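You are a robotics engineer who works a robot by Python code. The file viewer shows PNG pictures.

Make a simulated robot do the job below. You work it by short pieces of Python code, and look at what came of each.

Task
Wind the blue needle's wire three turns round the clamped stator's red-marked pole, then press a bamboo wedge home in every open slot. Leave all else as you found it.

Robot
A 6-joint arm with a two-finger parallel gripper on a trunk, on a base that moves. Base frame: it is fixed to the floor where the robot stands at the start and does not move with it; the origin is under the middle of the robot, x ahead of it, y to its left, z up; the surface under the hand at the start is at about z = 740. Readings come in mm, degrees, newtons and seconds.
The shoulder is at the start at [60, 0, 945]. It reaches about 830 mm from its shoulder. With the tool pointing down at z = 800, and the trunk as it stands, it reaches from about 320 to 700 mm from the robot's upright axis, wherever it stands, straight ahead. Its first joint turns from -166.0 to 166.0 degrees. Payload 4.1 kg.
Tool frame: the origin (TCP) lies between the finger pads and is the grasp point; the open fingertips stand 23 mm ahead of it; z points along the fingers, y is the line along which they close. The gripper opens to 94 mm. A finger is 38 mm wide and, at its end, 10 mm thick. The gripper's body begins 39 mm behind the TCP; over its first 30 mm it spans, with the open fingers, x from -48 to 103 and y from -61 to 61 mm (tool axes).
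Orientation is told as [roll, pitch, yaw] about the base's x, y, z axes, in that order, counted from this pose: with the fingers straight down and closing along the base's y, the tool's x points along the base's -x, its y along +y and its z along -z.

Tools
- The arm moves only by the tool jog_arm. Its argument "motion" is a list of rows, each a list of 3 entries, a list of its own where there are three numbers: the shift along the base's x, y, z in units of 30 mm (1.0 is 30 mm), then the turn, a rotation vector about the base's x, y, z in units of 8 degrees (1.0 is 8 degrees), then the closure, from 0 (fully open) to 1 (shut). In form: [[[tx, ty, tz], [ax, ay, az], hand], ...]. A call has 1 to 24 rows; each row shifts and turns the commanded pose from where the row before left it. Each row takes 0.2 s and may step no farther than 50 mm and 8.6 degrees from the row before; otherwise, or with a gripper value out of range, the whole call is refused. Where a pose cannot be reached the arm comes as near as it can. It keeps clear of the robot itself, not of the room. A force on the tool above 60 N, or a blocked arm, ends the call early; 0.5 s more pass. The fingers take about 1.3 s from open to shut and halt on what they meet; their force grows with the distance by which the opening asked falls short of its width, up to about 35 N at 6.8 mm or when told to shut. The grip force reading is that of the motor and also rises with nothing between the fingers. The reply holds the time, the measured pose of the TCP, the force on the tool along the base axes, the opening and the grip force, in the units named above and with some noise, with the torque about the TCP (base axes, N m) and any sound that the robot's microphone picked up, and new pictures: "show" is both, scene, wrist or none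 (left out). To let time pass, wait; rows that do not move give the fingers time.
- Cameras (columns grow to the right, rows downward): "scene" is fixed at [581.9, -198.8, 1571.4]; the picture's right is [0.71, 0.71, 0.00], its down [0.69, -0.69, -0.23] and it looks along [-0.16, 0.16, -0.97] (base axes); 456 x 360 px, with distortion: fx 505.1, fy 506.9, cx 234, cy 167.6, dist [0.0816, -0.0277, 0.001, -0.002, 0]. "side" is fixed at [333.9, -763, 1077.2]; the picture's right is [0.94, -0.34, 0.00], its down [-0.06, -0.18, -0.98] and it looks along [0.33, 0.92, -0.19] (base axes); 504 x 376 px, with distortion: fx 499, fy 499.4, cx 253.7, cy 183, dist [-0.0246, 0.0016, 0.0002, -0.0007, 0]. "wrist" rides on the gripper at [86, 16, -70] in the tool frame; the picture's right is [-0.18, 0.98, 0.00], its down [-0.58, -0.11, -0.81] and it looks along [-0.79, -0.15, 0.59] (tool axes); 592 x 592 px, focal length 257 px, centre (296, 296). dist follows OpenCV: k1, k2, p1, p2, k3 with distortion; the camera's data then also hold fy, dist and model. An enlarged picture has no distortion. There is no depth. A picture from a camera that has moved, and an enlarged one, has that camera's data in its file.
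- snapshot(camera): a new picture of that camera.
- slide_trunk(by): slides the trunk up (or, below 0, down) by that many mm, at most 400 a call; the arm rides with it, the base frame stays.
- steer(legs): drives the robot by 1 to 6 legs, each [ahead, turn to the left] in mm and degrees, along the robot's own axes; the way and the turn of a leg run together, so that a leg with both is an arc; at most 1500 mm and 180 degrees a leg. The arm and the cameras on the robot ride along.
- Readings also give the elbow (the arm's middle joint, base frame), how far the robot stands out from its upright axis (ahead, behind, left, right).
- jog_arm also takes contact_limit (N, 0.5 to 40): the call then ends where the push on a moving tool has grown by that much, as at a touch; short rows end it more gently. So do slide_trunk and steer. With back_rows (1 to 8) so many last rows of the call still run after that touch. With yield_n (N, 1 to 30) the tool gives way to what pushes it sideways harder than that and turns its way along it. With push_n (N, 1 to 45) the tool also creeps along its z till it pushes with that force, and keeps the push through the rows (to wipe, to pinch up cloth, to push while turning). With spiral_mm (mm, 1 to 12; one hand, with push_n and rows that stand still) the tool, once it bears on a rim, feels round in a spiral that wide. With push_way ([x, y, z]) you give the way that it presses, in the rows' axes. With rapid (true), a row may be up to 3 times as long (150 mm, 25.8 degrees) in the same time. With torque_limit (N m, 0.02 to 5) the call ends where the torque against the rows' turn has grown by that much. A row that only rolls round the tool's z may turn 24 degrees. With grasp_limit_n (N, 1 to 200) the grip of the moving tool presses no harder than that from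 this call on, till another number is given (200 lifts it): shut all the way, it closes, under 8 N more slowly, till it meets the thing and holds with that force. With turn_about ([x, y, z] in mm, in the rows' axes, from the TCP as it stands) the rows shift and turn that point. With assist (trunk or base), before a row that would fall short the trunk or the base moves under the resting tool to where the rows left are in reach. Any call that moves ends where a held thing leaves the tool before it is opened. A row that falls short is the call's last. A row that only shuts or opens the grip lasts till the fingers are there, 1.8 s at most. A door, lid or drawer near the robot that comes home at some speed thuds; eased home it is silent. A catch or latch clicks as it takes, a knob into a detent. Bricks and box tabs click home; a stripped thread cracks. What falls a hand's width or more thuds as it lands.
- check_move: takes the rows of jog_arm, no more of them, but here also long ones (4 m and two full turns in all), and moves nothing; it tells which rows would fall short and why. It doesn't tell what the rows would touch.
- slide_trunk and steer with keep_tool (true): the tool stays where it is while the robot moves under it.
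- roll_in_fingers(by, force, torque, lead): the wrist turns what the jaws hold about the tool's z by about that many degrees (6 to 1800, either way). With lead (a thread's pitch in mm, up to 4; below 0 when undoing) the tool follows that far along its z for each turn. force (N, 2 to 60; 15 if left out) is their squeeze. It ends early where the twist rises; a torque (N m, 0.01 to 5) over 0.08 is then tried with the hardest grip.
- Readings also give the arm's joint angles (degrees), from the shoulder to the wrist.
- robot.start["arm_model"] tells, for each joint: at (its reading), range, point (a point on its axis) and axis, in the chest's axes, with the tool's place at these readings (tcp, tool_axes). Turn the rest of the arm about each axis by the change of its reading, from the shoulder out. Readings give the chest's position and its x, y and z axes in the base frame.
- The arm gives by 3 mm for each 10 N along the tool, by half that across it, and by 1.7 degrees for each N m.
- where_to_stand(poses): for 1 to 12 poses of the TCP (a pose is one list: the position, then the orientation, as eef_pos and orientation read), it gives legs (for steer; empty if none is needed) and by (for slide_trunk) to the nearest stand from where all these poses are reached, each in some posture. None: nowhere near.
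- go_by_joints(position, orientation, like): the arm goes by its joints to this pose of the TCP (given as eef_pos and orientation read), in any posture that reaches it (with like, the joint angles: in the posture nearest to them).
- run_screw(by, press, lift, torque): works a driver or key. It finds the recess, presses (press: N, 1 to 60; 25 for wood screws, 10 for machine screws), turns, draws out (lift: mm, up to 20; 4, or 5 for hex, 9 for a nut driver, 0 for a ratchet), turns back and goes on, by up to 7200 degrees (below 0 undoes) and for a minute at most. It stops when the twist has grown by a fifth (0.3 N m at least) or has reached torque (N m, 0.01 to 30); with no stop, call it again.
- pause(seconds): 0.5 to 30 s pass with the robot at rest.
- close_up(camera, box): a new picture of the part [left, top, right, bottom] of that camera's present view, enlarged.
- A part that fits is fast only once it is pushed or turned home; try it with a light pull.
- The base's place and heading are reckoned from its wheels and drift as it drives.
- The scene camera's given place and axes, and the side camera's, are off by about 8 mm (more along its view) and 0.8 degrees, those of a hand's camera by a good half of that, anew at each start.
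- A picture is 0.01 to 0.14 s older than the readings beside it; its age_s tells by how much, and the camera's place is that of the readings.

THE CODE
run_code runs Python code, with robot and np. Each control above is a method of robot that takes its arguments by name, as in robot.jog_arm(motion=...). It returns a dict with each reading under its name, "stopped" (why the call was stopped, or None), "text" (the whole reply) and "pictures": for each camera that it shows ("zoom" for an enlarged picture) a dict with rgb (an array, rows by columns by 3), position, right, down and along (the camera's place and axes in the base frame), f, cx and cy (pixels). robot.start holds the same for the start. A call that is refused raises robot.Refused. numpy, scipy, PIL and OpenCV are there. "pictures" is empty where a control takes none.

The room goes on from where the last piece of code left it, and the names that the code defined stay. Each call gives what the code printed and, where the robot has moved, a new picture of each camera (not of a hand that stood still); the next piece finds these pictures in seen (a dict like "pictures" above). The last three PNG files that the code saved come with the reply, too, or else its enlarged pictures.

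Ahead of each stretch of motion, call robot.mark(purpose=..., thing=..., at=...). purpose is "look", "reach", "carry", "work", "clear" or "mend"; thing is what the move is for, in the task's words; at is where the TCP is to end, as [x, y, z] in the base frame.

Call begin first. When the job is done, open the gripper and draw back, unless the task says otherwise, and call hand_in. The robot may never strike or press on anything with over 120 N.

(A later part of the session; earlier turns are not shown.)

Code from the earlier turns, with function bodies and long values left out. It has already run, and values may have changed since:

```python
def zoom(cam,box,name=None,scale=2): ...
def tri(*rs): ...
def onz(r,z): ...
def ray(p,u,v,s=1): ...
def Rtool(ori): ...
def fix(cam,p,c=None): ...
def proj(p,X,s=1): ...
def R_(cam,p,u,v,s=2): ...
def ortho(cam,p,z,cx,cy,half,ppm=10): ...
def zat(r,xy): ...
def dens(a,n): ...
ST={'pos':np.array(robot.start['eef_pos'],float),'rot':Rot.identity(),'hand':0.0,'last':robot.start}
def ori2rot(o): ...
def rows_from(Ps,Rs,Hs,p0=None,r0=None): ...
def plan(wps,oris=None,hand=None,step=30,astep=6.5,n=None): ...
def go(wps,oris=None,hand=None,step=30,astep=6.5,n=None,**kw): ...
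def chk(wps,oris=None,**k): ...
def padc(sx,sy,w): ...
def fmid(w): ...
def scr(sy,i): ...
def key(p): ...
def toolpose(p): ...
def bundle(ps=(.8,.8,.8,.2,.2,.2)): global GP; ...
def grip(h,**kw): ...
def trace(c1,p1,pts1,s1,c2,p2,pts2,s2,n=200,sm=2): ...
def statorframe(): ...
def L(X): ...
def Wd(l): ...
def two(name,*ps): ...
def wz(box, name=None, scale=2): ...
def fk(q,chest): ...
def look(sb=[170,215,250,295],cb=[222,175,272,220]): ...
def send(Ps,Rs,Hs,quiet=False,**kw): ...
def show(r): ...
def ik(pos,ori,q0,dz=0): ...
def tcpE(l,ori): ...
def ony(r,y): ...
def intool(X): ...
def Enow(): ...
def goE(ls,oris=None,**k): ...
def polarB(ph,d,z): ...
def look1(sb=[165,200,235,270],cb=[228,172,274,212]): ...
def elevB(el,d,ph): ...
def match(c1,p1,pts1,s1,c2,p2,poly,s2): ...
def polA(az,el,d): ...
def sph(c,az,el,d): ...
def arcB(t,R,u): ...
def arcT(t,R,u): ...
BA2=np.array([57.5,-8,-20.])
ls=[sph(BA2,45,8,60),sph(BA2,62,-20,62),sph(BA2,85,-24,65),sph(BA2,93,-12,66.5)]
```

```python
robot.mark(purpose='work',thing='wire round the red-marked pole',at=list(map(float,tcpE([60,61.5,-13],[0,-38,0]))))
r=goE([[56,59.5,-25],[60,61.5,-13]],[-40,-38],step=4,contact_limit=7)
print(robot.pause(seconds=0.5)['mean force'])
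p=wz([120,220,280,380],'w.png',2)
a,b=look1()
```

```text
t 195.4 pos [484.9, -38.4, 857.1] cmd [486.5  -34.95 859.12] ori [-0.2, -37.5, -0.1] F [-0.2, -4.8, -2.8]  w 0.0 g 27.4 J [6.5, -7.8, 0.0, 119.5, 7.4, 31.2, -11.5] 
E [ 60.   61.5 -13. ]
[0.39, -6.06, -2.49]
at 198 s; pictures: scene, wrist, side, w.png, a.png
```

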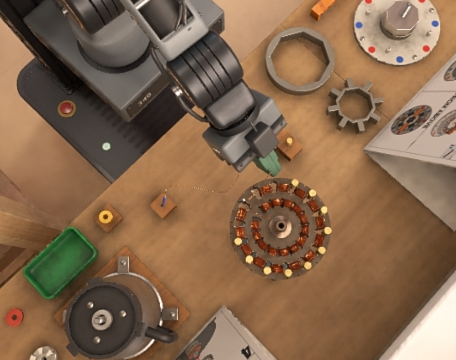

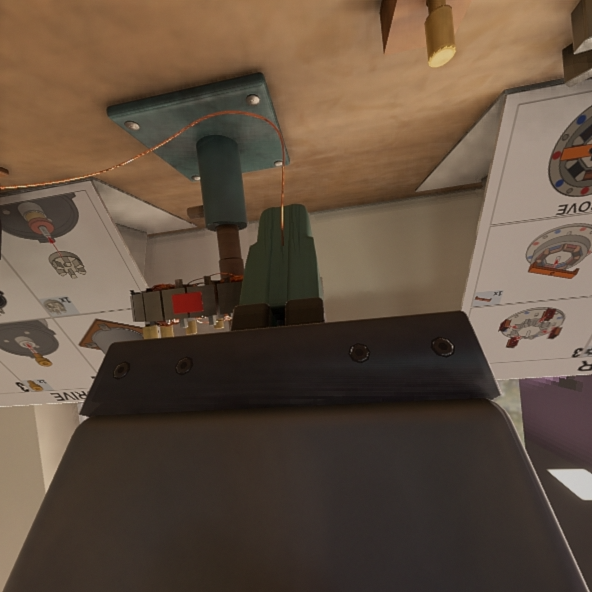

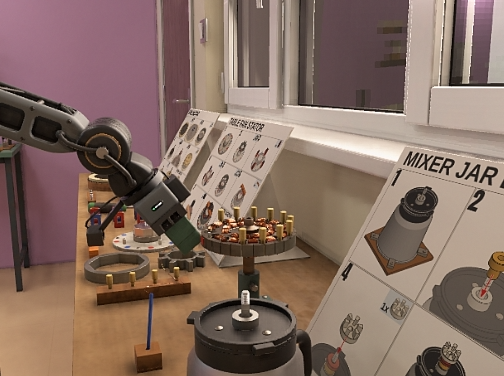

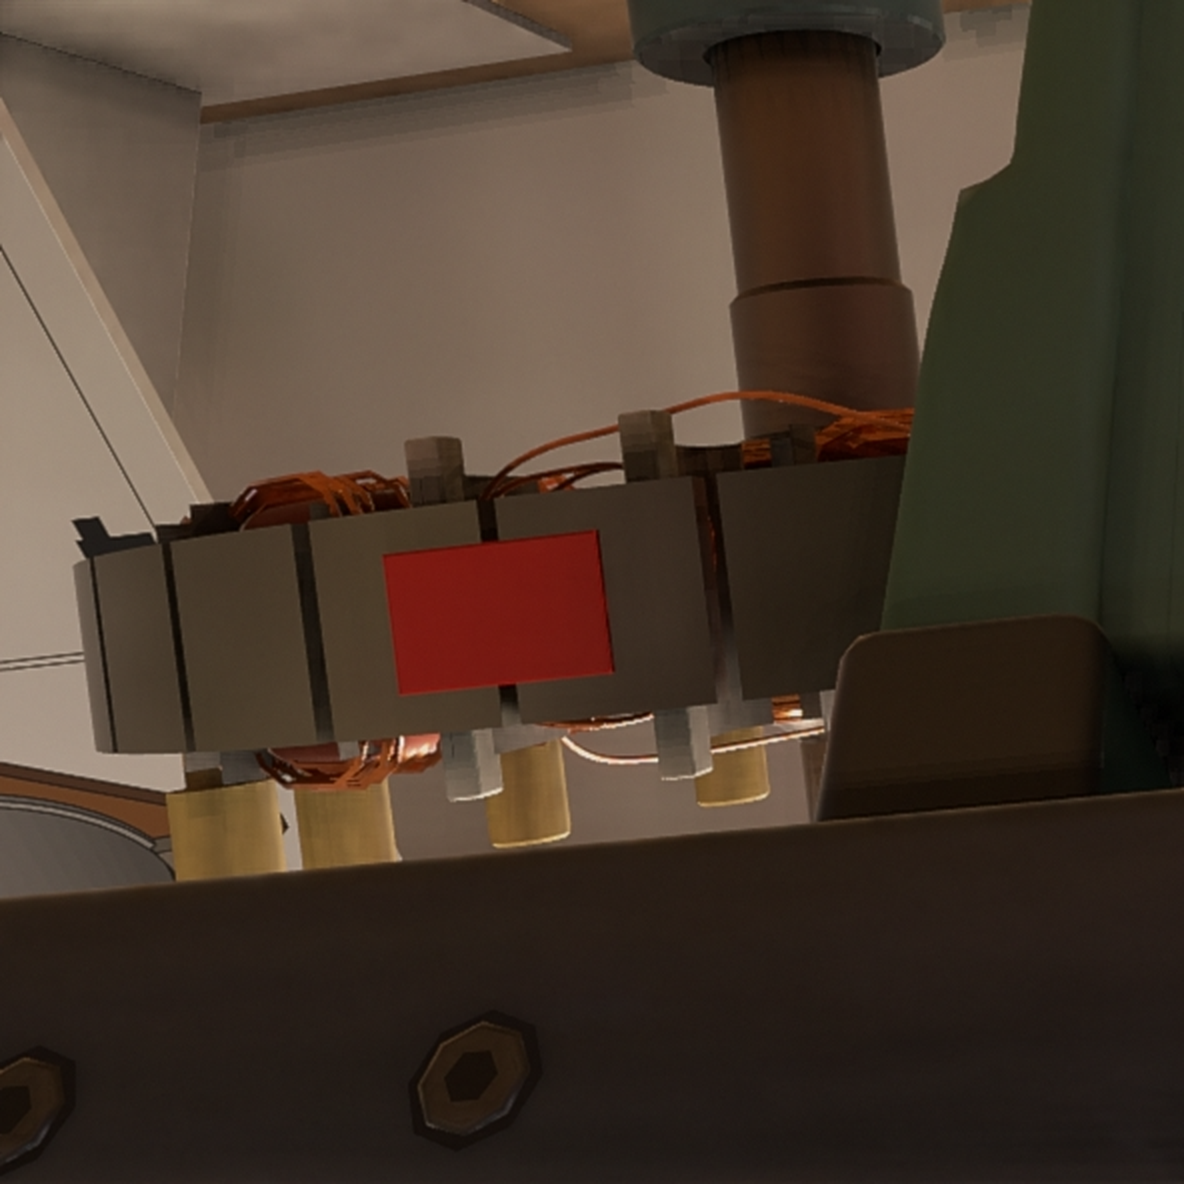

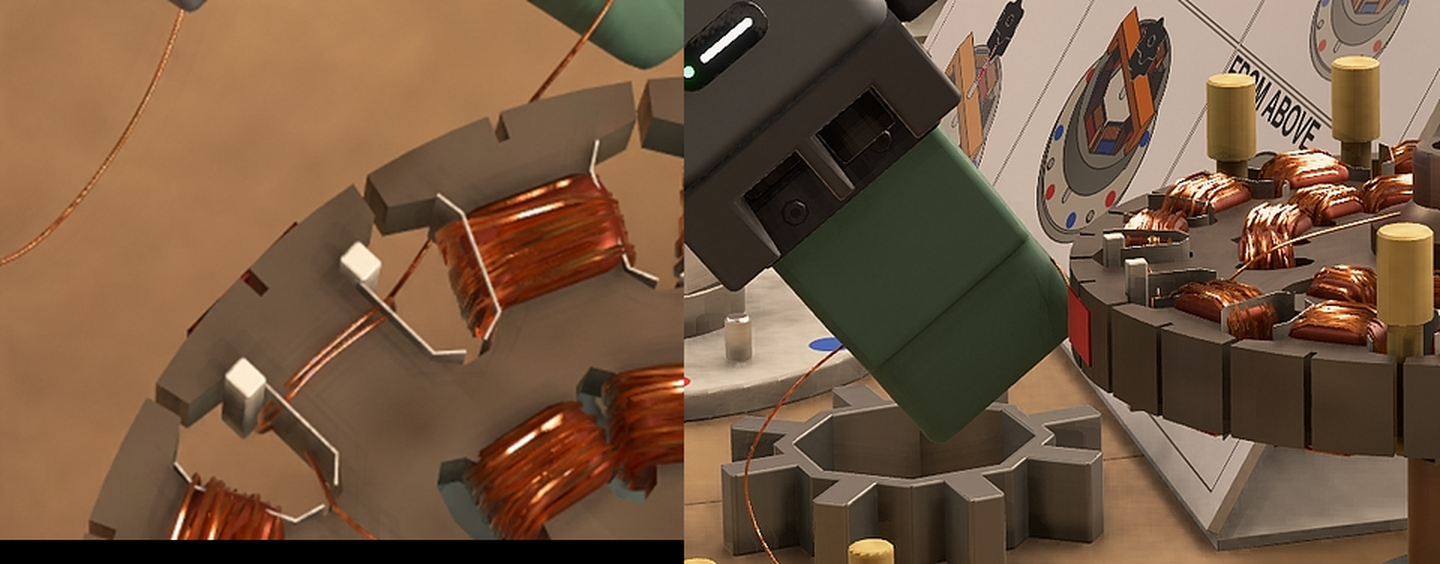

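```python
pw=wz([175,262,250,312],'w.png',2)
print(pw['rgb'].shape, L(pw['position']))
ps=zoom('scene',[240,172,270,200],'s.png',2);print(ps['rgb'].shape)
```

```text
(592, 592, 3) [194.84  75.66 -12.15]
(360, 456, 3)
at 202 s; pictures: w.png, s.png
```

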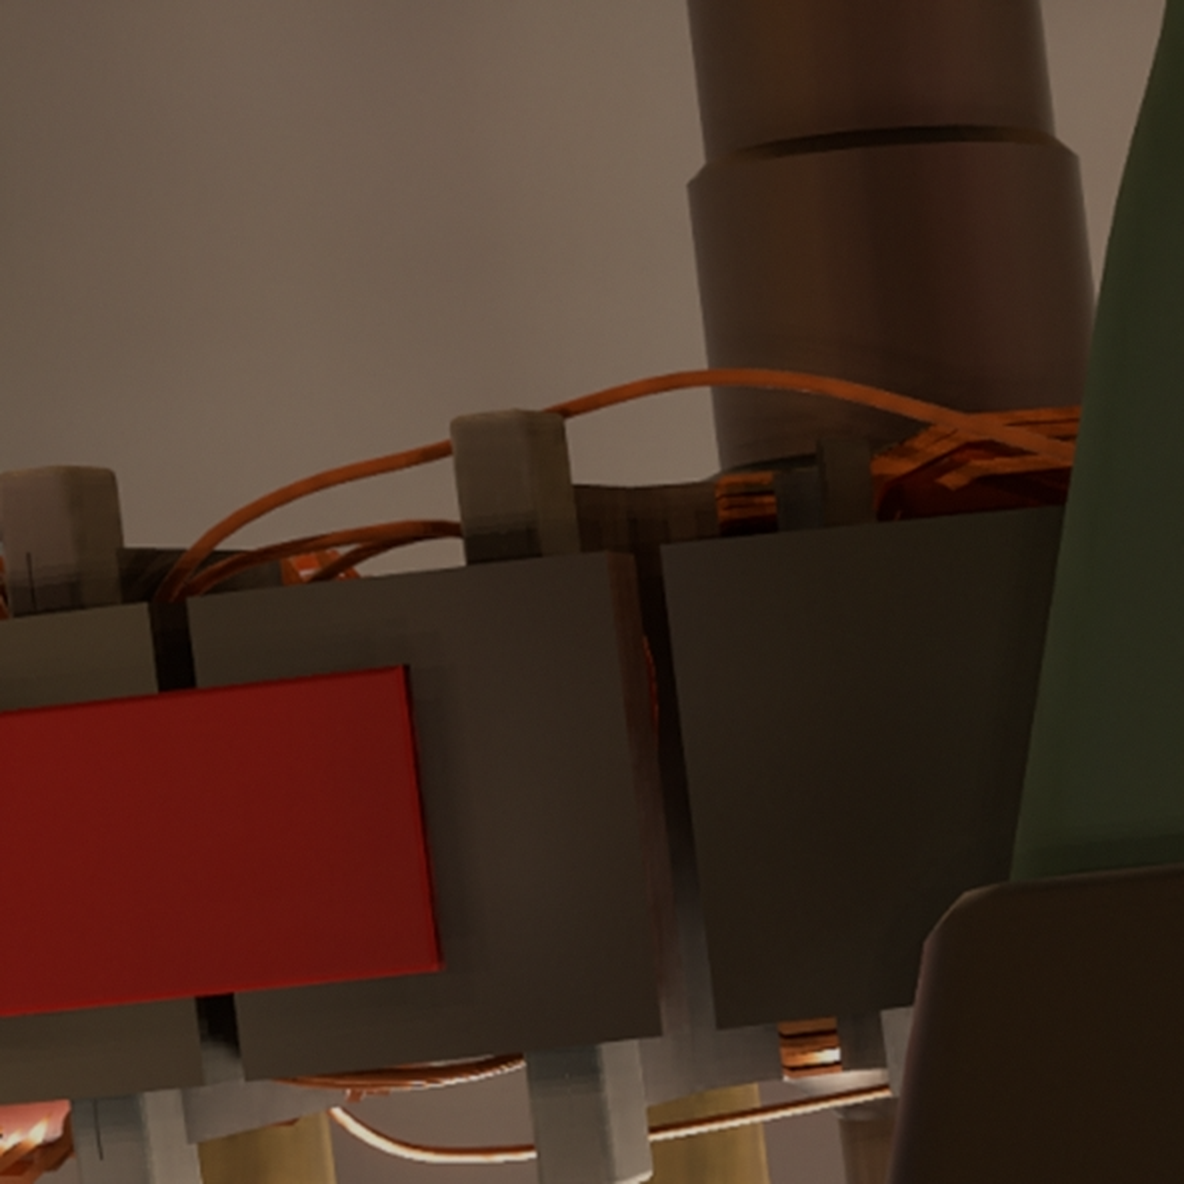

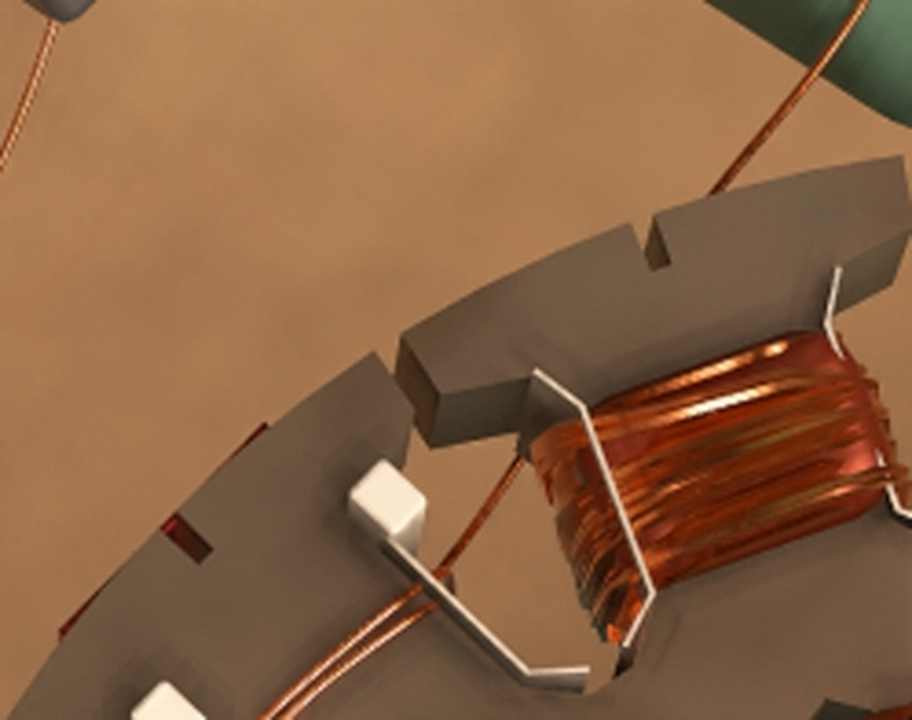

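```python
poly=[(165,600),(220,530),(320,480),(450,445),(560,410),(660,382),(730,375),(820,385),(920,410),(1000,440),(1068,460)]
for m in match('scene',ps,[(440,572),(480,515),(520,458)],2,'wrist',pw,poly,2):
    print([(j,L(X).round(1)) for j,X in m])
def onu(r,u):
    o,d=r;o2=L(o);d2=L(o+d)-o2;return o2+d2*(u-o2[0])/d2[0]
for uv in poly: print(uv,onu(R_('wrist',pw,*uv),57.5).round(1))
for uv,u in [((452,420),63.2),((520,410),63.2),((565,415),59.7),((612,550),67.6),((660,1035),67.6)]: print('ref',uv,onu(R_('wrist',pw,*uv),u).round(1))
for uv,z in [((440,572),-21),((520,458),-22),((715,192),-18),((865,5),-14)]: print(L(onz(R_('scene',ps,*uv),873.57+z)).round(1))
for uv,z in [((350,497),5.5),((382,460),5.5),((425,503),5.5),((392,538),5.5),((375,352),0),((402,335),0),((438,395),0),((430,447),-16)]: print('ref',L(onz(R_('scene',ps,*uv),873.57+z)).round(1))
```

```text
[(np.int64(249), array([ 58.4,  11.6, -20.1]))]
[(np.int64(311), array([ 59.1,  15.6, -20.7]))]
[(np.int64(373), array([ 59.7,  19.5, -20.8]))]
(165, 600) [ 57.5  -2.7 -15.5]
(220, 530) [ 57.5  -0.3 -17.7]
(320, 480) [ 57.5   3.6 -19.1]
(450, 445) [ 57.5   8.6 -19.7]
(560, 410) [ 57.5  12.8 -20.5]
(660, 382) [ 57.5  16.6 -21.1]
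(730, 375) [ 57.5  19.1 -21. ]
(820, 385) [ 57.5  22.3 -20.3]
(920, 410) [ 57.5  25.8 -19. ]
(1000, 440) [ 57.5  28.6 -17.7]
(1068, 460) [ 57.5  30.9 -16.7]
ref (452, 420) [ 63.2  11.6 -20.1]
ref (520, 410) [ 63.2  14.1 -20.1]
ref (565, 415) [ 59.7  14.  -20.1]
ref (612, 550) [ 67.6  18.8 -14.9]
ref (660, 1035) [67.6 18.5  1. ]
[ 58.5  11.8 -21. ]
[ 59.8  19.7 -22. ]
[ 62.1  37.4 -18. ]
[ 63.1  50.1 -14. ]
ref [62.2  7.2  5.5]
ref [62.4  9.8  5.5]
ref [59.1  9.7  5.5]
ref [59.1  7.1  5.5]
ref [67.3 14.7 -0. ]
ref [66.9 16.4 -0. ]
ref [63.3 15.4 -0. ]
ref [ 63.2  15.6 -16. ]
at 202 s; pictures: none, as the robot has not moved
```

```python
robot.mark(purpose='work',thing='wire round the red-marked pole',at=list(map(float,tcpE(polarB(82,50.3,-6),[0,-35,0]))))
r=goE([polarB(86,50.6,-8),polarB(82,50.3,-6)],[-36.5,-35],step=3,contact_limit=4)
print(robot.pause(seconds=0.5)['mean force'])
pw=wz([165,250,250,312],'w.png',2)
ps=zoom('scene',[240,172,270,200],'s.png',2)
```

```text
t 204.1 pos [478.2, -37.5, 864.1] cmd [479.93 -36.52 867.32] ori [0.0, -34.3, -0.3] F [1.8, -6.7, -3.1]  w 0.0 g 28.2 J [6.6, -8.3, 0.0, 117.7, 5.9, 36.5, -10.0] 
E [66.5  59.81 -6.  ]
[1.33, -6.2, -3.66]
at 207 s; pictures: scene, wrist, side, w.png, s.png
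```

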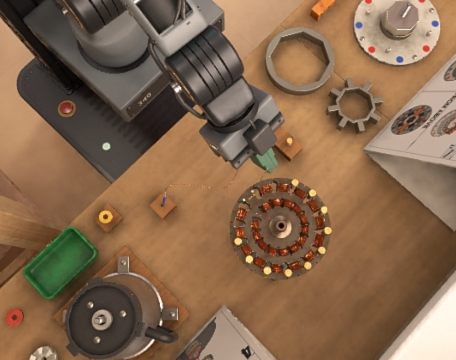

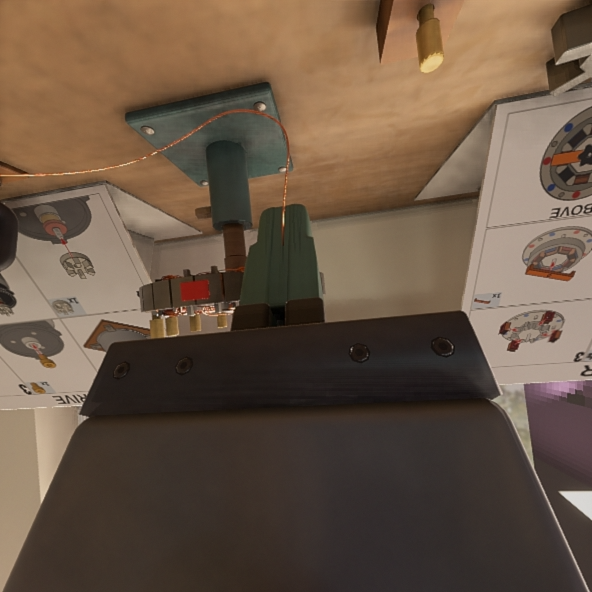

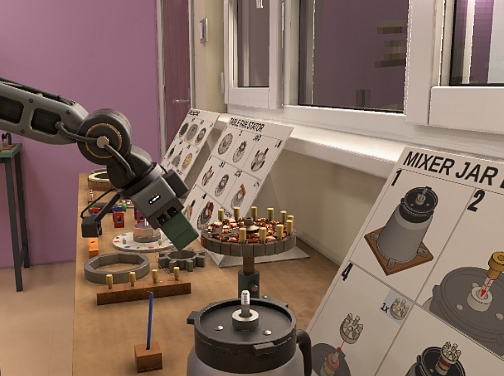

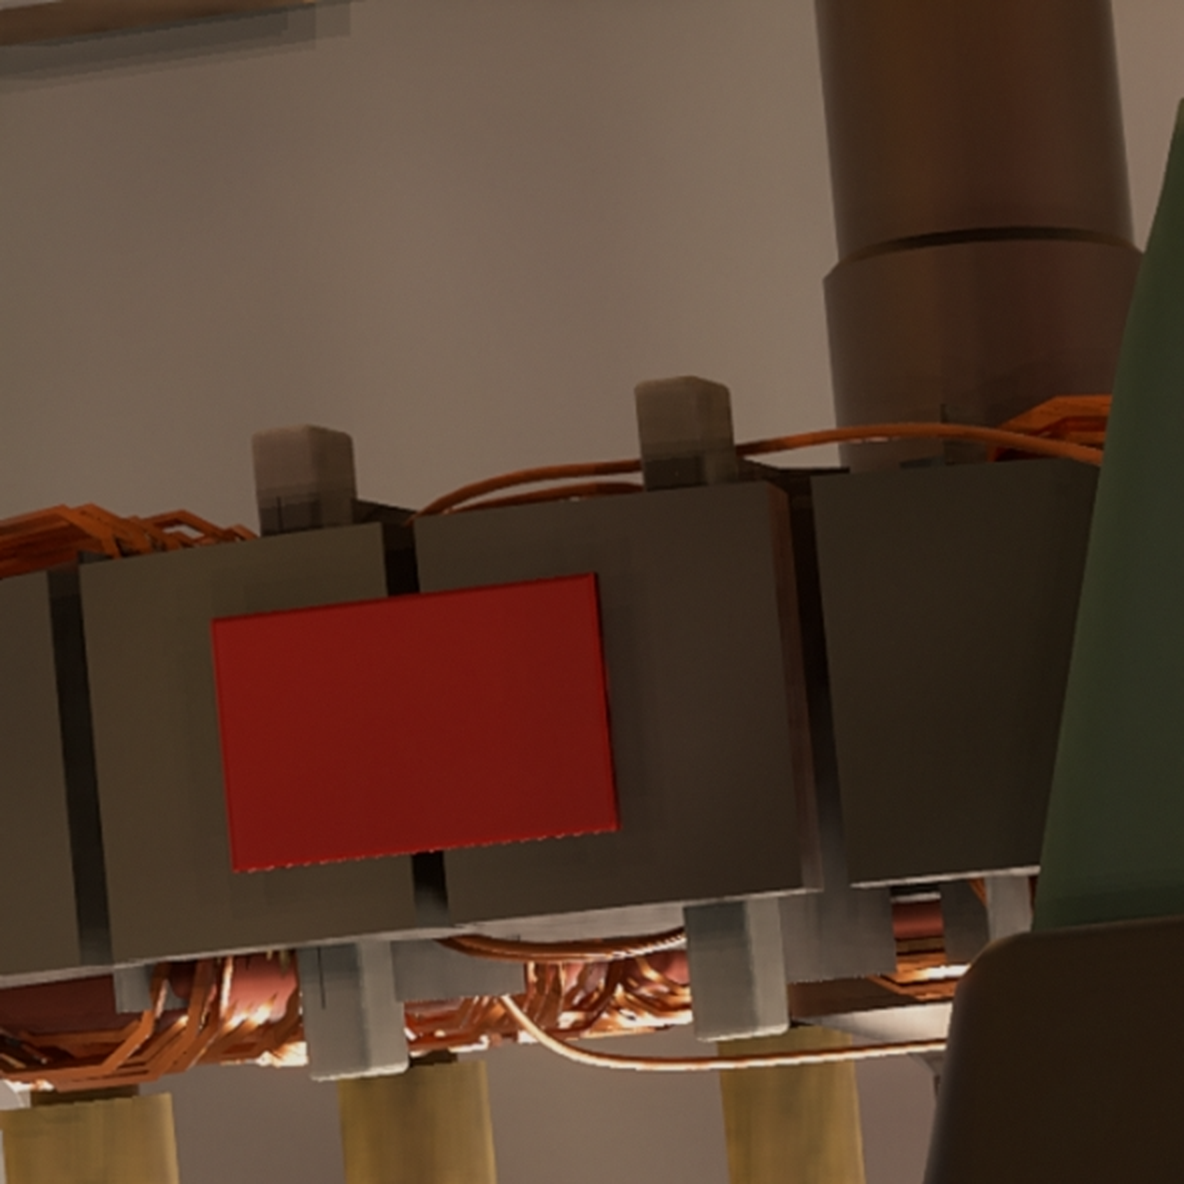

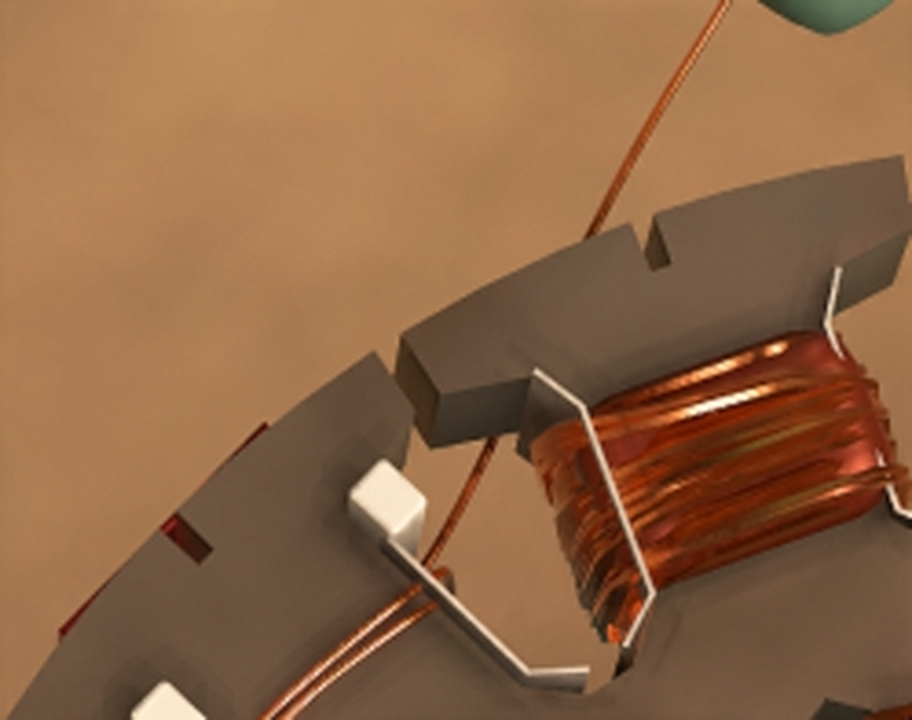

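```python
pts=[polarB(62,48.6,0),polarB(45,44.8,4),polarB(30,42.0,9)]
robot.mark(purpose='work',thing='wire round the red-marked pole',at=list(map(float,tcpE(pts[-1],[0,-17,0]))))
r=goE(pts,[-30,-24,-17],step=5,contact_limit=7)
print(robot.pause(seconds=0.5)['mean force'])
ps=zoom('scene',[232,172,272,206],'s.png',2)
pw=wz([170,200,300,330],'w.png',2)
```

```text
t 209.7 pos [456.1, -56.6, 878.2] cmd [454.97 -53.96 881.13] ori [0.1, -23.4, 0.0] F [3.7, -2.8, -2.8]  w 0.0 g 27.7 J [9.8, -7.4, 0.0, 111.8, 4.9, 52.7, -12.0] stopped in row 10: the force on the tool changed by as much as was asked; the commanded po
E [91.78 41.92  2.19]
[4.06, -2.86, -3.37]
at 212 s; pictures: scene, wrist, side, s.png, w.png
```

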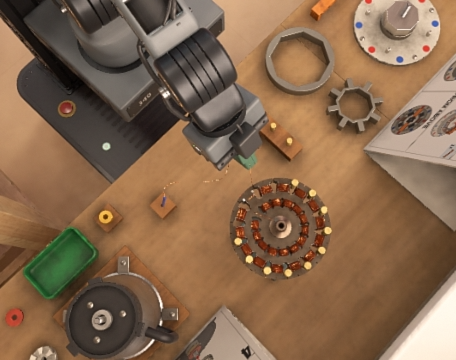

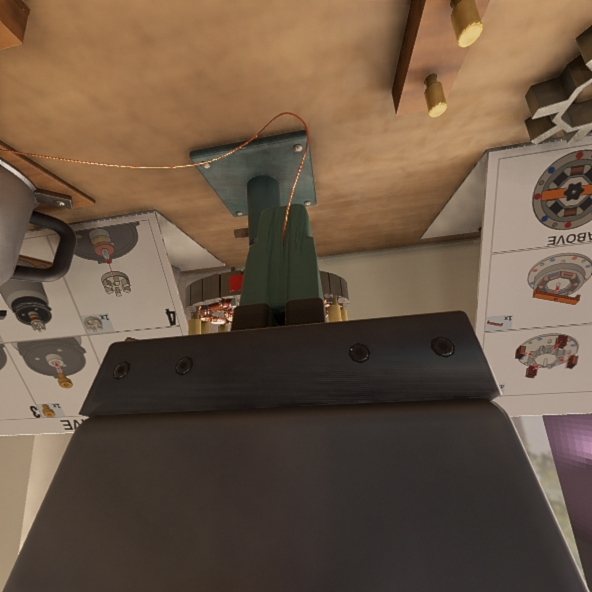

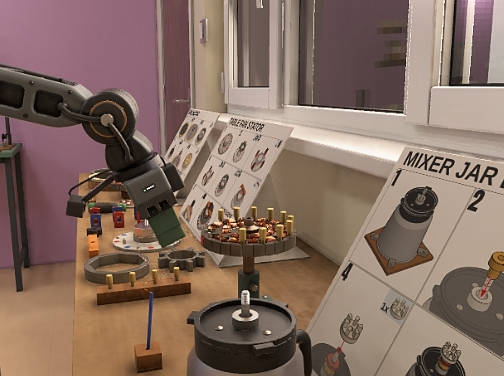

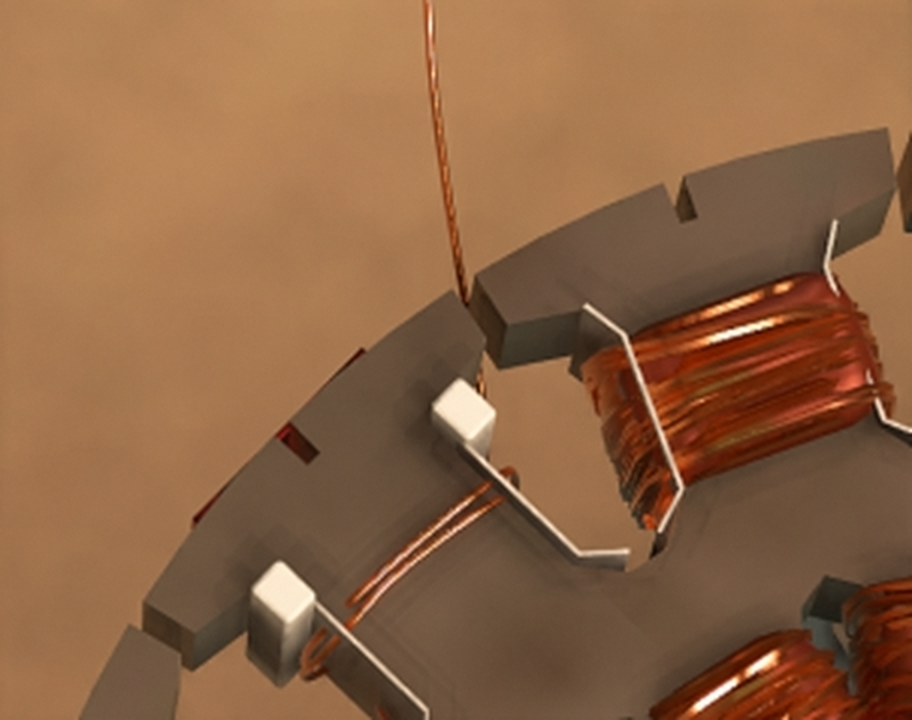

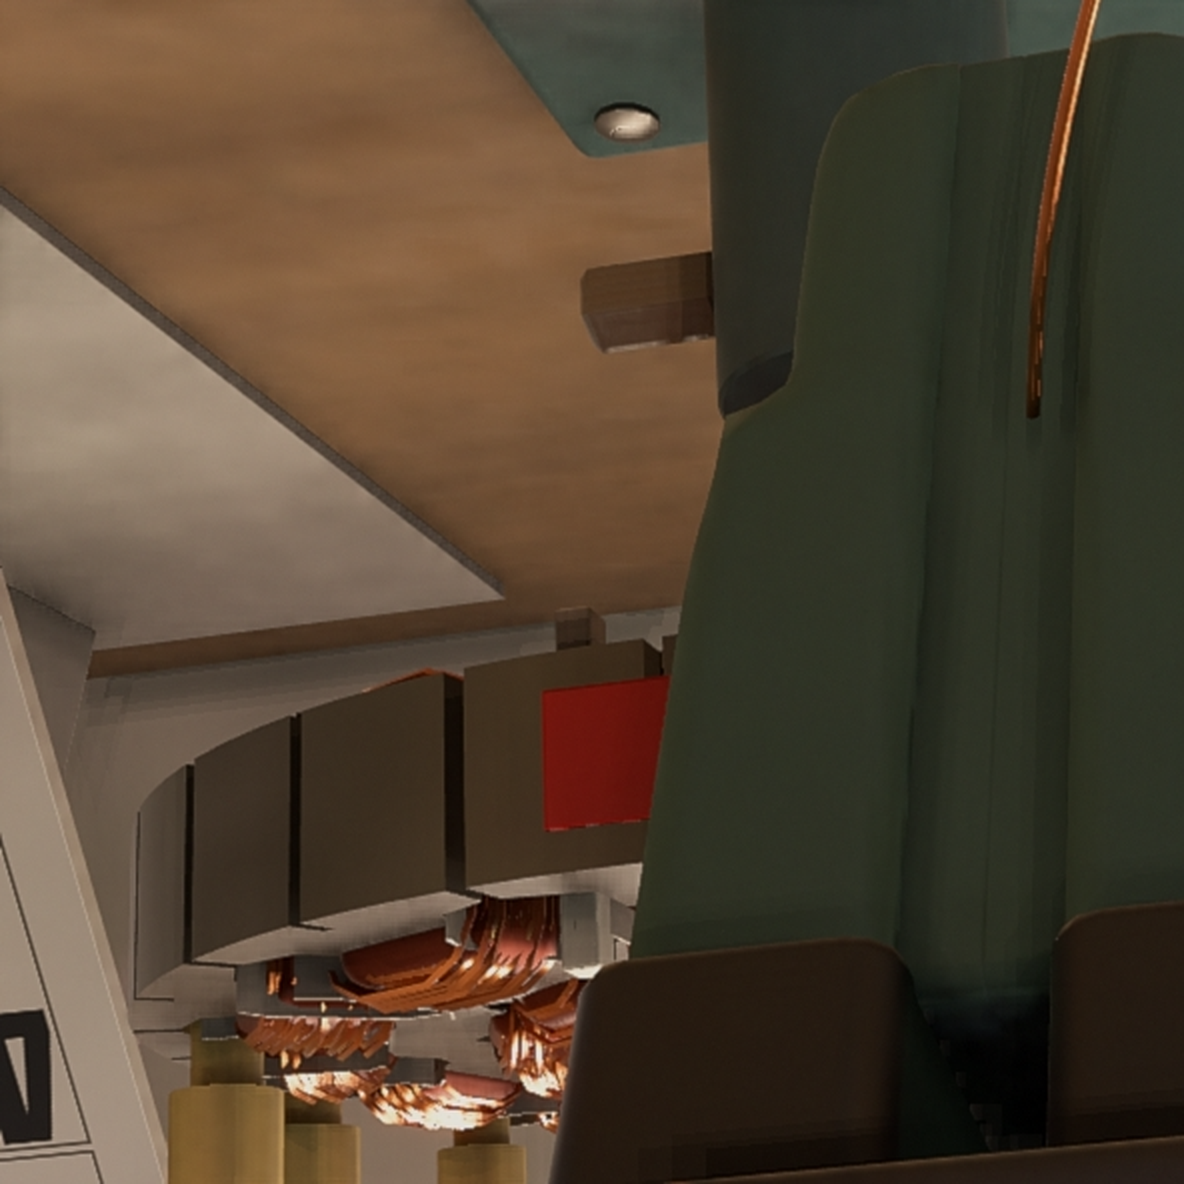

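```python
pts=[polarB(30,41.6,9),elevB(46,50.8,24),elevB(63,51.7,22),elevB(80,53.5,20)]
robot.mark(purpose='work',thing='wire round the red-marked pole',at=list(map(float,tcpE(pts[-1],[0,0,0]))))
r=goE(pts,[-17,-10,-5,0],step=5,contact_limit=8)
print(robot.pause(seconds=0.5)['mean force'])
a,b=look1()
```

```text
t 213.8 pos [451.9, -63.3, 883.8] cmd [451.32 -61.36 885.63] ori [0.0, -20.7, -0.3] F [1.7, 0.0, -0.6]  w 0.0 g 28.1 J [10.9, -6.7, 0.0, 109.7, 4.6, 56.7, -12.4] stopped in row 4: the force on the tool changed by as much as was asked; the commanded pos
E [95.6  34.45  5.52]
[0.62, -0.52, -0.54]
at 214 s; pictures: scene, wrist, side, a.png
```

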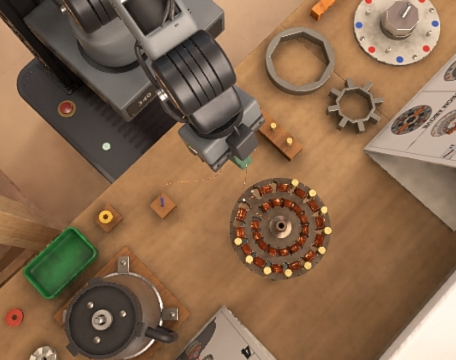

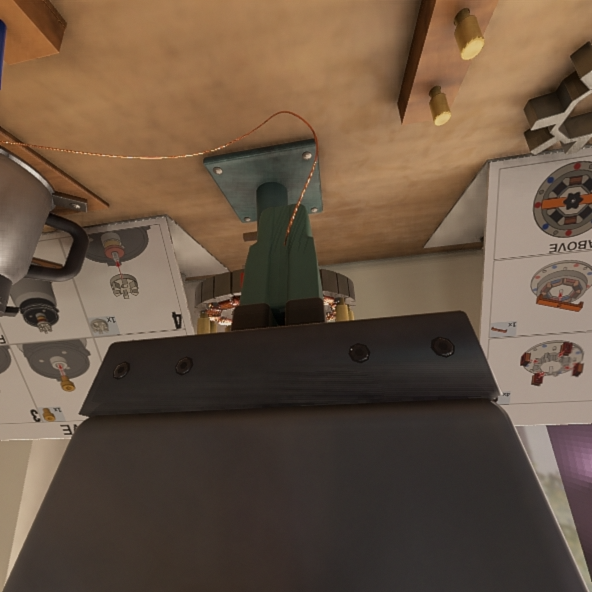

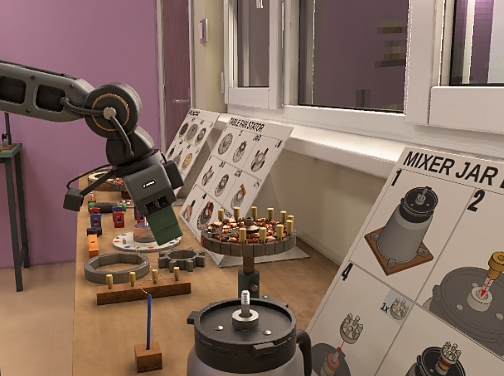

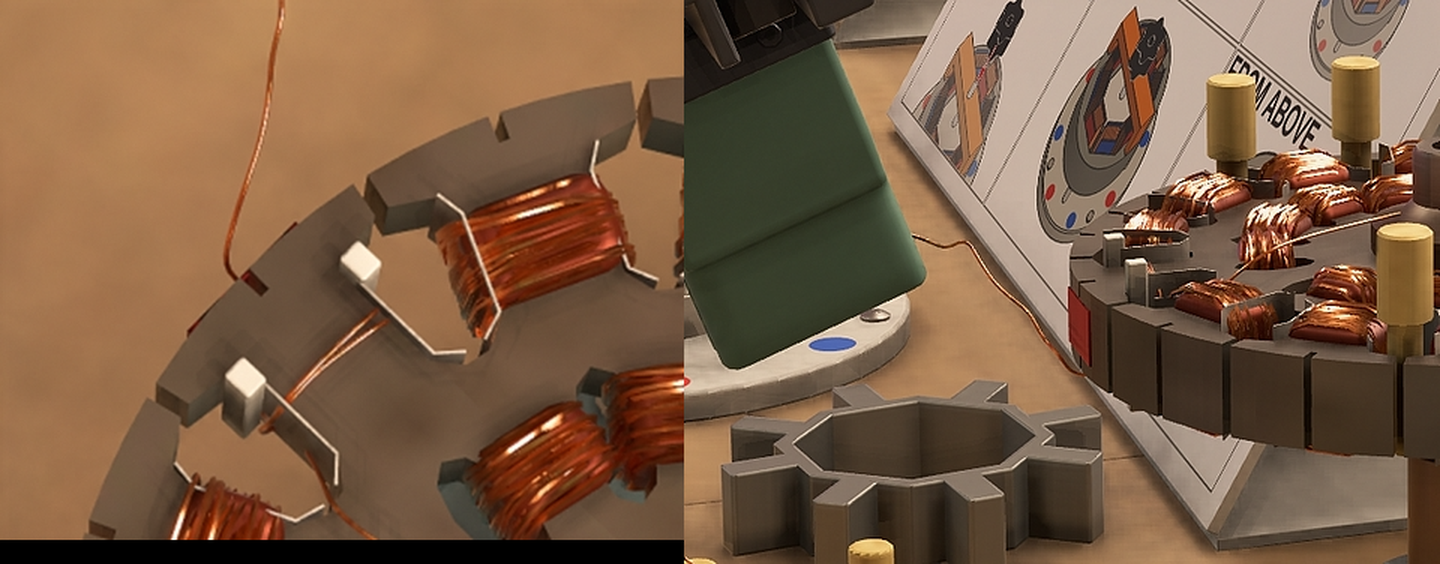

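```python
print(r['text'])
ps=zoom('scene',[228,172,268,208],'s.png',2)
pc=zoom('side',[180,220,225,260],'c.png',2)
```

```text
clock: 213.8
eef_pos: [451.9, -63.3, 883.8]
orientation: [0.0, -20.7, -0.3]
force: [1.7, 0.0, -0.6]
moment: [0.02, 0.02, 0.03]
width: 0.0
grip_force: 28.1
joint angles: [10.9, -6.7, 0.0, 109.7, 4.6, 56.7, -12.4]
elbow: [59.1, 1.5, 1089.5]
joints allow a turn about the tool's z of: [180.0, -160.0]
trunk travel left (down, up): [-205.0, 385.0]
robot x, y, heading: [-1.7, -0.8, 0.1]
stands out: [481.0, 255.0, 268.0, 268.0]
chest position: [-0.3, 0.1, 775.9]
chest axes: [[1.0, 0.0002, 0.0], [-0.0002, 1.0, 0.0], [0.0, 0.0, 1.0]]
stopped in row 4: the force on the tool changed by as much as was asked; the commanded pose now lies on the row's line, as far along as the tool got
at 214 s; pictures: s.png, c.png
```

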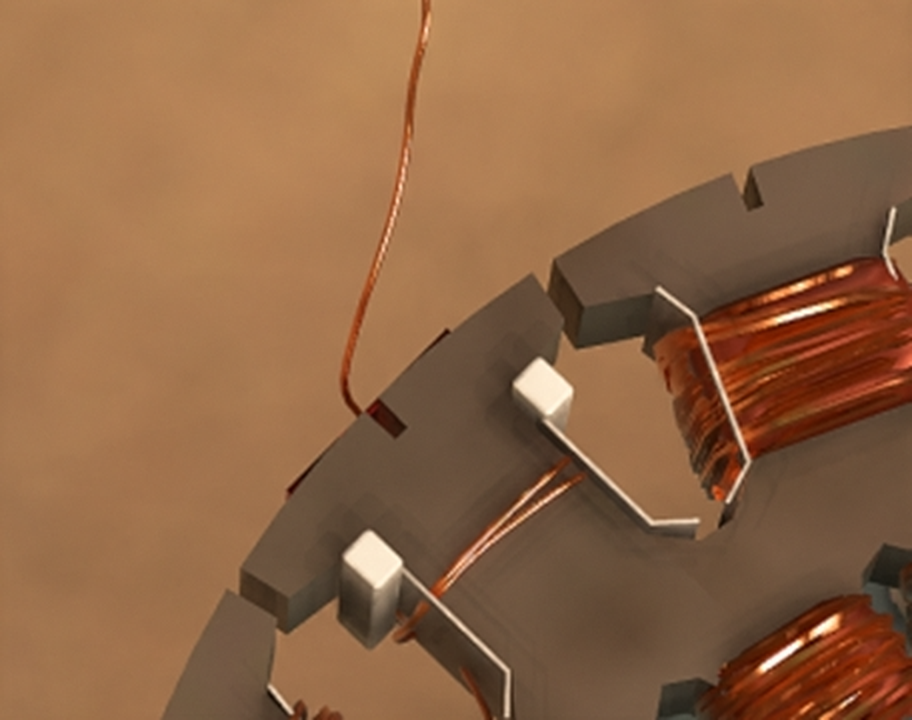

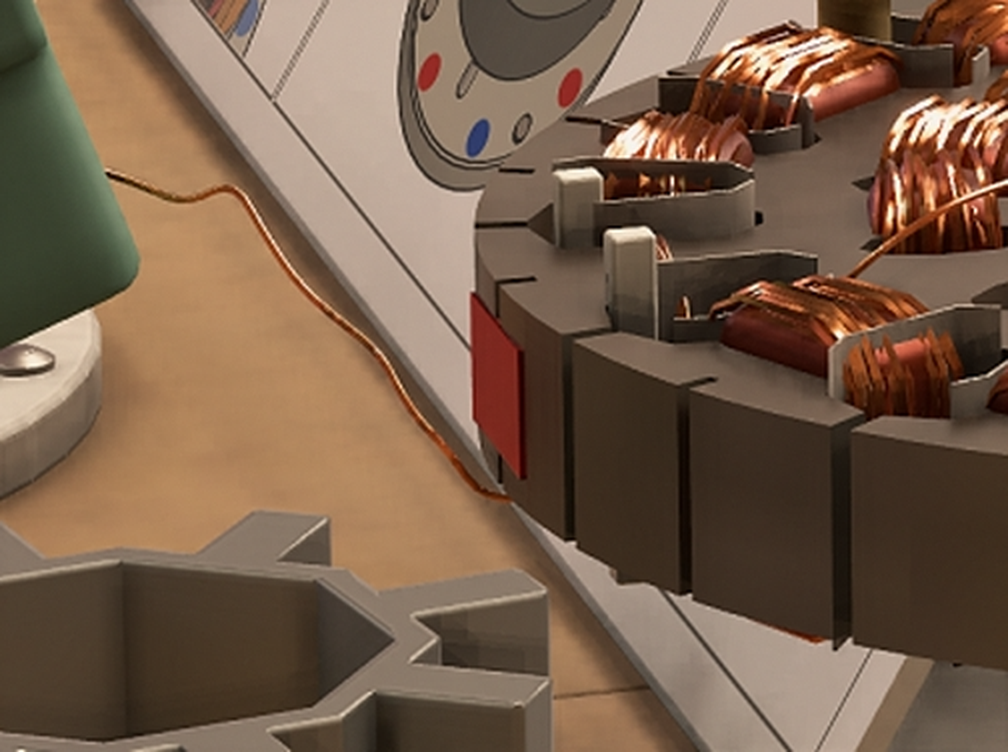

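```python
q=zoom('scene',[232,172,272,206])
for uv,z in [((482,398),-17.5),((481,372),-17),((466,303),-15),((450,215),-11),((436,100),-6),((428,0),-2)]: print(L(onz(R_('scene',q,*uv),873.57+z)).round(1))
for uv,z in [((432,410),5.5),((462,378),5.5),((495,412),5.5),((467,445),5.5),((455,291),0),((477,275),0),((510,327),0),((485,345),0),((502,367),-16)]: print('ref',L(onz(R_('scene',q,*uv),873.57+z)).round(1))
poly=[(512,497),(480,492),(440,445),(400,395),(375,350),(310,295),(270,245),(235,190),(180,198),(108,173)]
for m in match('scene',ps,[(360,412),(346,385),(355,335),(385,250),(405,170),(412,100),(425,10)],2,'side',pc,poly,2):
    print([(int(j),L(X).round(1)) for j,X in m])
```

```text
[ 62.7  13.7 -17.5]
[ 64.   14.8 -17. ]
[ 67.7  17.2 -15. ]
[ 72.2  20.  -11. ]
[77.7 24.1 -6. ]
[82.3 27.9 -2. ]
ref [62.2  7.1  5.5]
ref [62.2 10.   5.5]
ref [59.2  9.9  5.5]
ref [59.   7.1  5.5]
ref [67.2 14.7 -0. ]
ref [66.9 16.5 -0. ]
ref [62.9 15.5 -0. ]
ref [63.3 13.5 -0. ]
ref [ 63.1  15.9 -16. ]
[(52, array([ 70.9,   1.6, -15.7]))]
[(94, array([ 72.7,   1.9, -13.1]))]
[(147, array([ 74.4,   4.5, -10.8]))]
[(238, array([76.6,  9.7, -6.5]))]
[(305, array([79.3, 14.5, -4.5]))]
[(379, array([82.1, 17.9, -1.3]))]
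[(478, array([85.3, 22.4,  2.8]))]
at 214 s; pictures: 313_zoom.png
```

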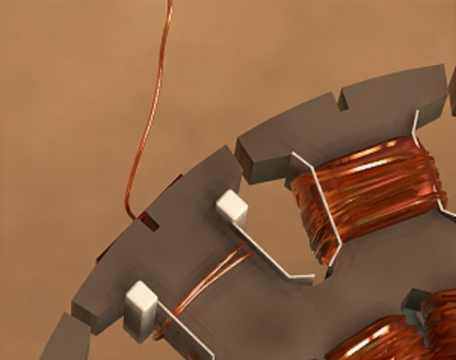

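```python
BA2=np.array(BA2,float)
def pBA(az,el,d): return list(BA2+d*np.array([np.cos(np.radians(el))*np.cos(np.radians(az)),np.cos(np.radians(el))*np.sin(np.radians(az)),np.sin(np.radians(el))]))
pts=[pBA(50,5,66),pBA(55,-13,68),pBA(66,-21,69),pBA(80,-21,69.5),pBA(92,-17,69.5)]
print(np.round(pts,1))
robot.mark(purpose='mend',thing='wire back behind the post of the red-marked pole',at=list(map(float,tcpE(pts[-1],[0,-42,0]))))
r=goE(pts,[-28,-35,-40,-42,-42],step=6,contact_limit=10)
print(robot.pause(seconds=0.5)['mean force'])
pw=wz([120,230,280,380],'w.png',2)
ps=zoom('scene',[228,172,268,208],'s.png',2)
```

```text
[[ 99.8  42.4 -14.2]
 [ 95.5  46.3 -35.3]
 [ 83.7  50.8 -44.7]
 [ 68.8  55.9 -44.9]
 [ 55.2  58.4 -40.3]]
t 218.8 pos [490.7, -42.0, 828.4] cmd [491.42 -38.11 830.2 ] ori [-0.1, -44.6, -0.1] F [0.3, -1.7, 1.0]  w 0.0 g 27.5 J [7.6, -6.8, 0.0, 126.4, 18.2, 16.9, -22.9] 
E [ 55.18  58.42 -40.32]
[-0.46, -2.91, 1.04]
at 221 s; pictures: scene, wrist, side, w.png, s.png
```

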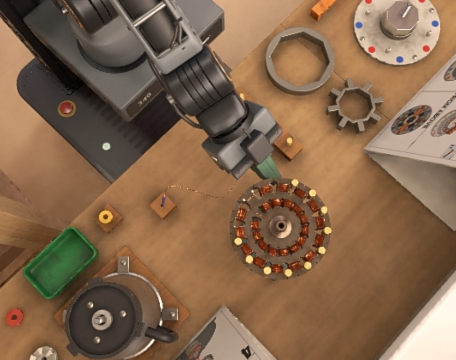

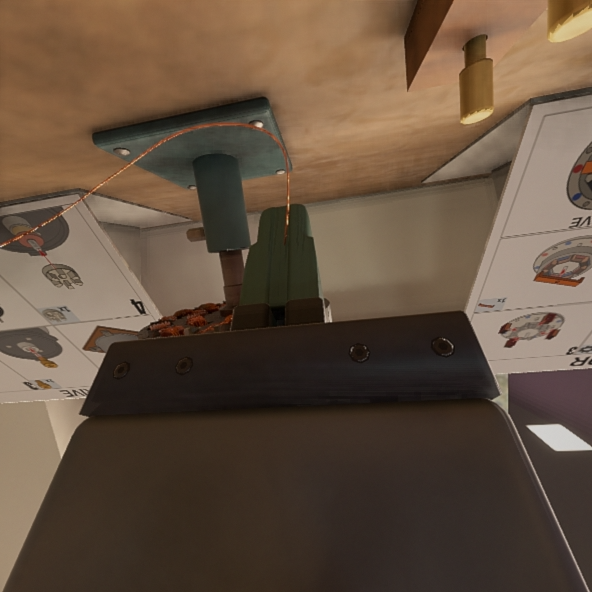

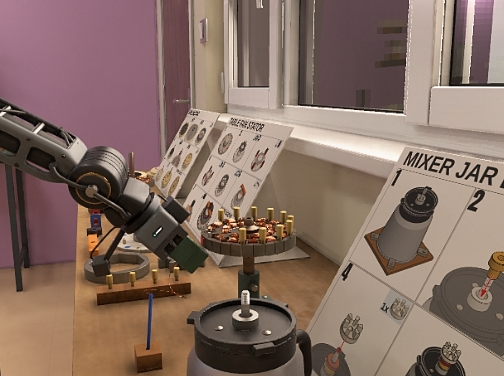

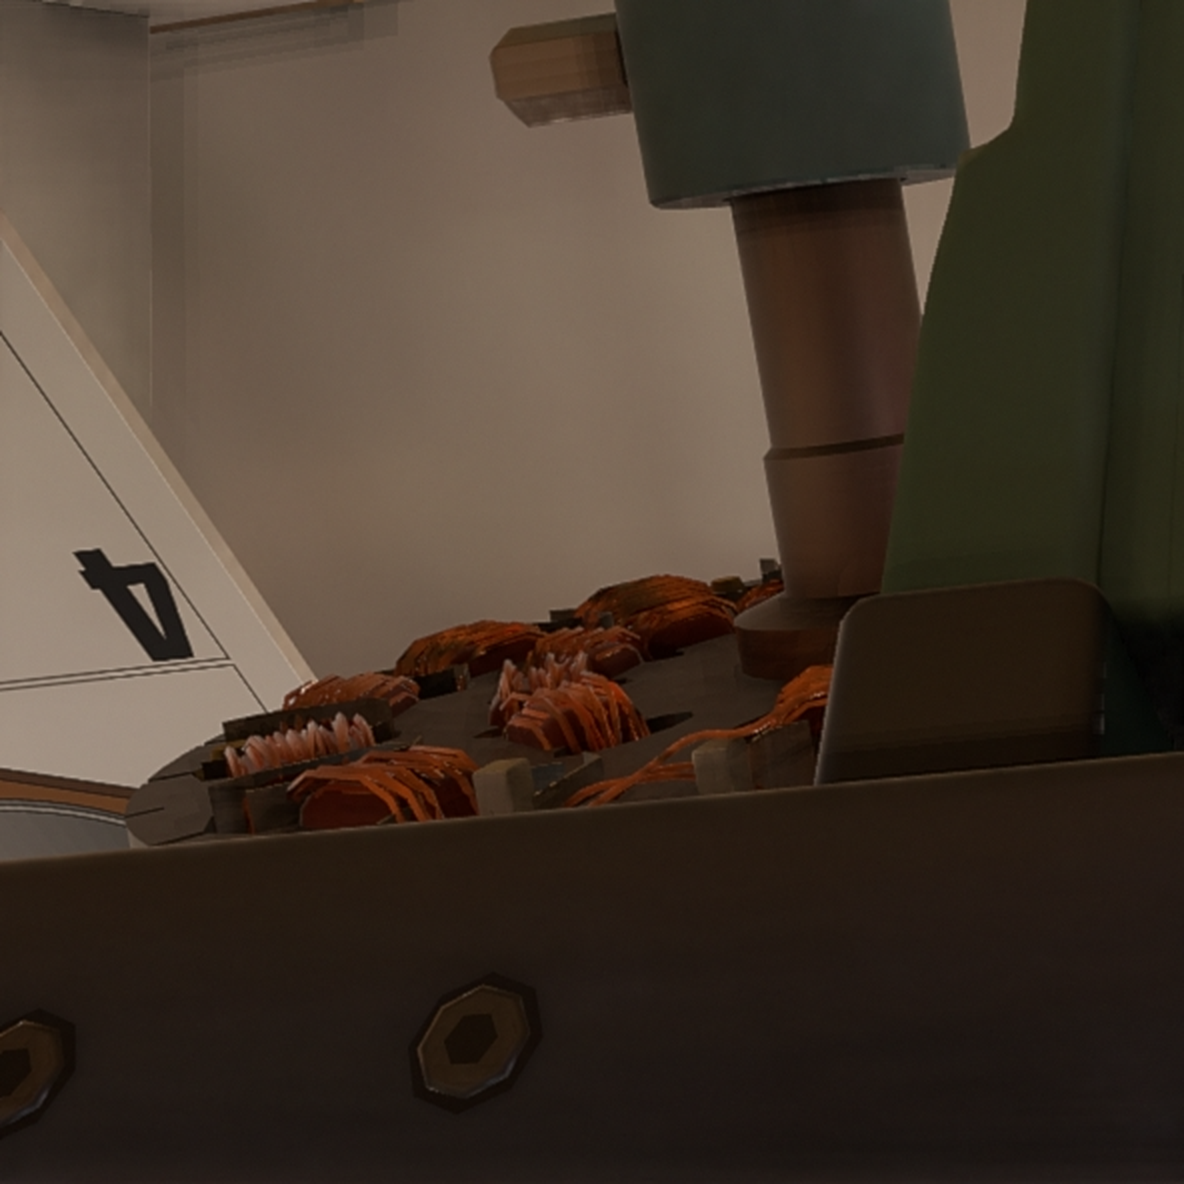

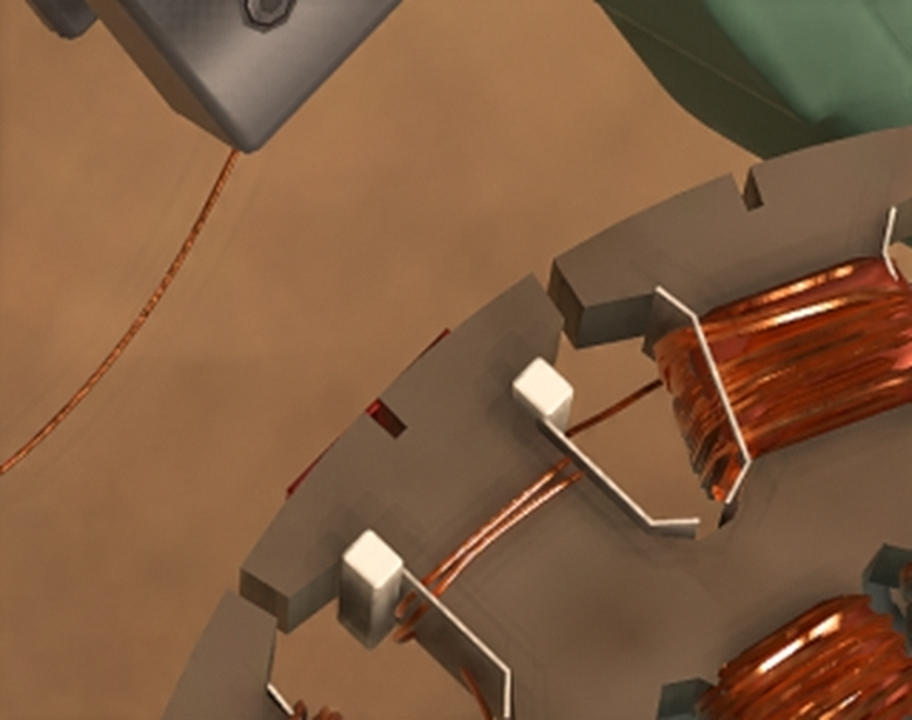

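```python
pw=wz([180,305,240,345],'w.png',2)
for uv in [(570,432),(615,408),(660,385)]:
    print([L(onz(R_('scene',ps,*uv),873.57+z)).round(1) for z in (-22,-25)])
print(L(pw['position']),pw['tcp_read'],ST['pos'])
```

```text
[array([ 59.9,  11.9, -22. ]), array([ 60.2,  12.4, -25. ])]
[array([ 58.8,  15.4, -22. ]), array([ 59.1,  15.9, -25. ])]
[array([ 57.7,  18.9, -22. ]), array([ 58. ,  19.4, -25. ])]
[189.35  72.   -54.99] [490.79 -40.96 829.92] [491.42 -38.11 830.2 ]
at 224 s; pictures: w.png
```

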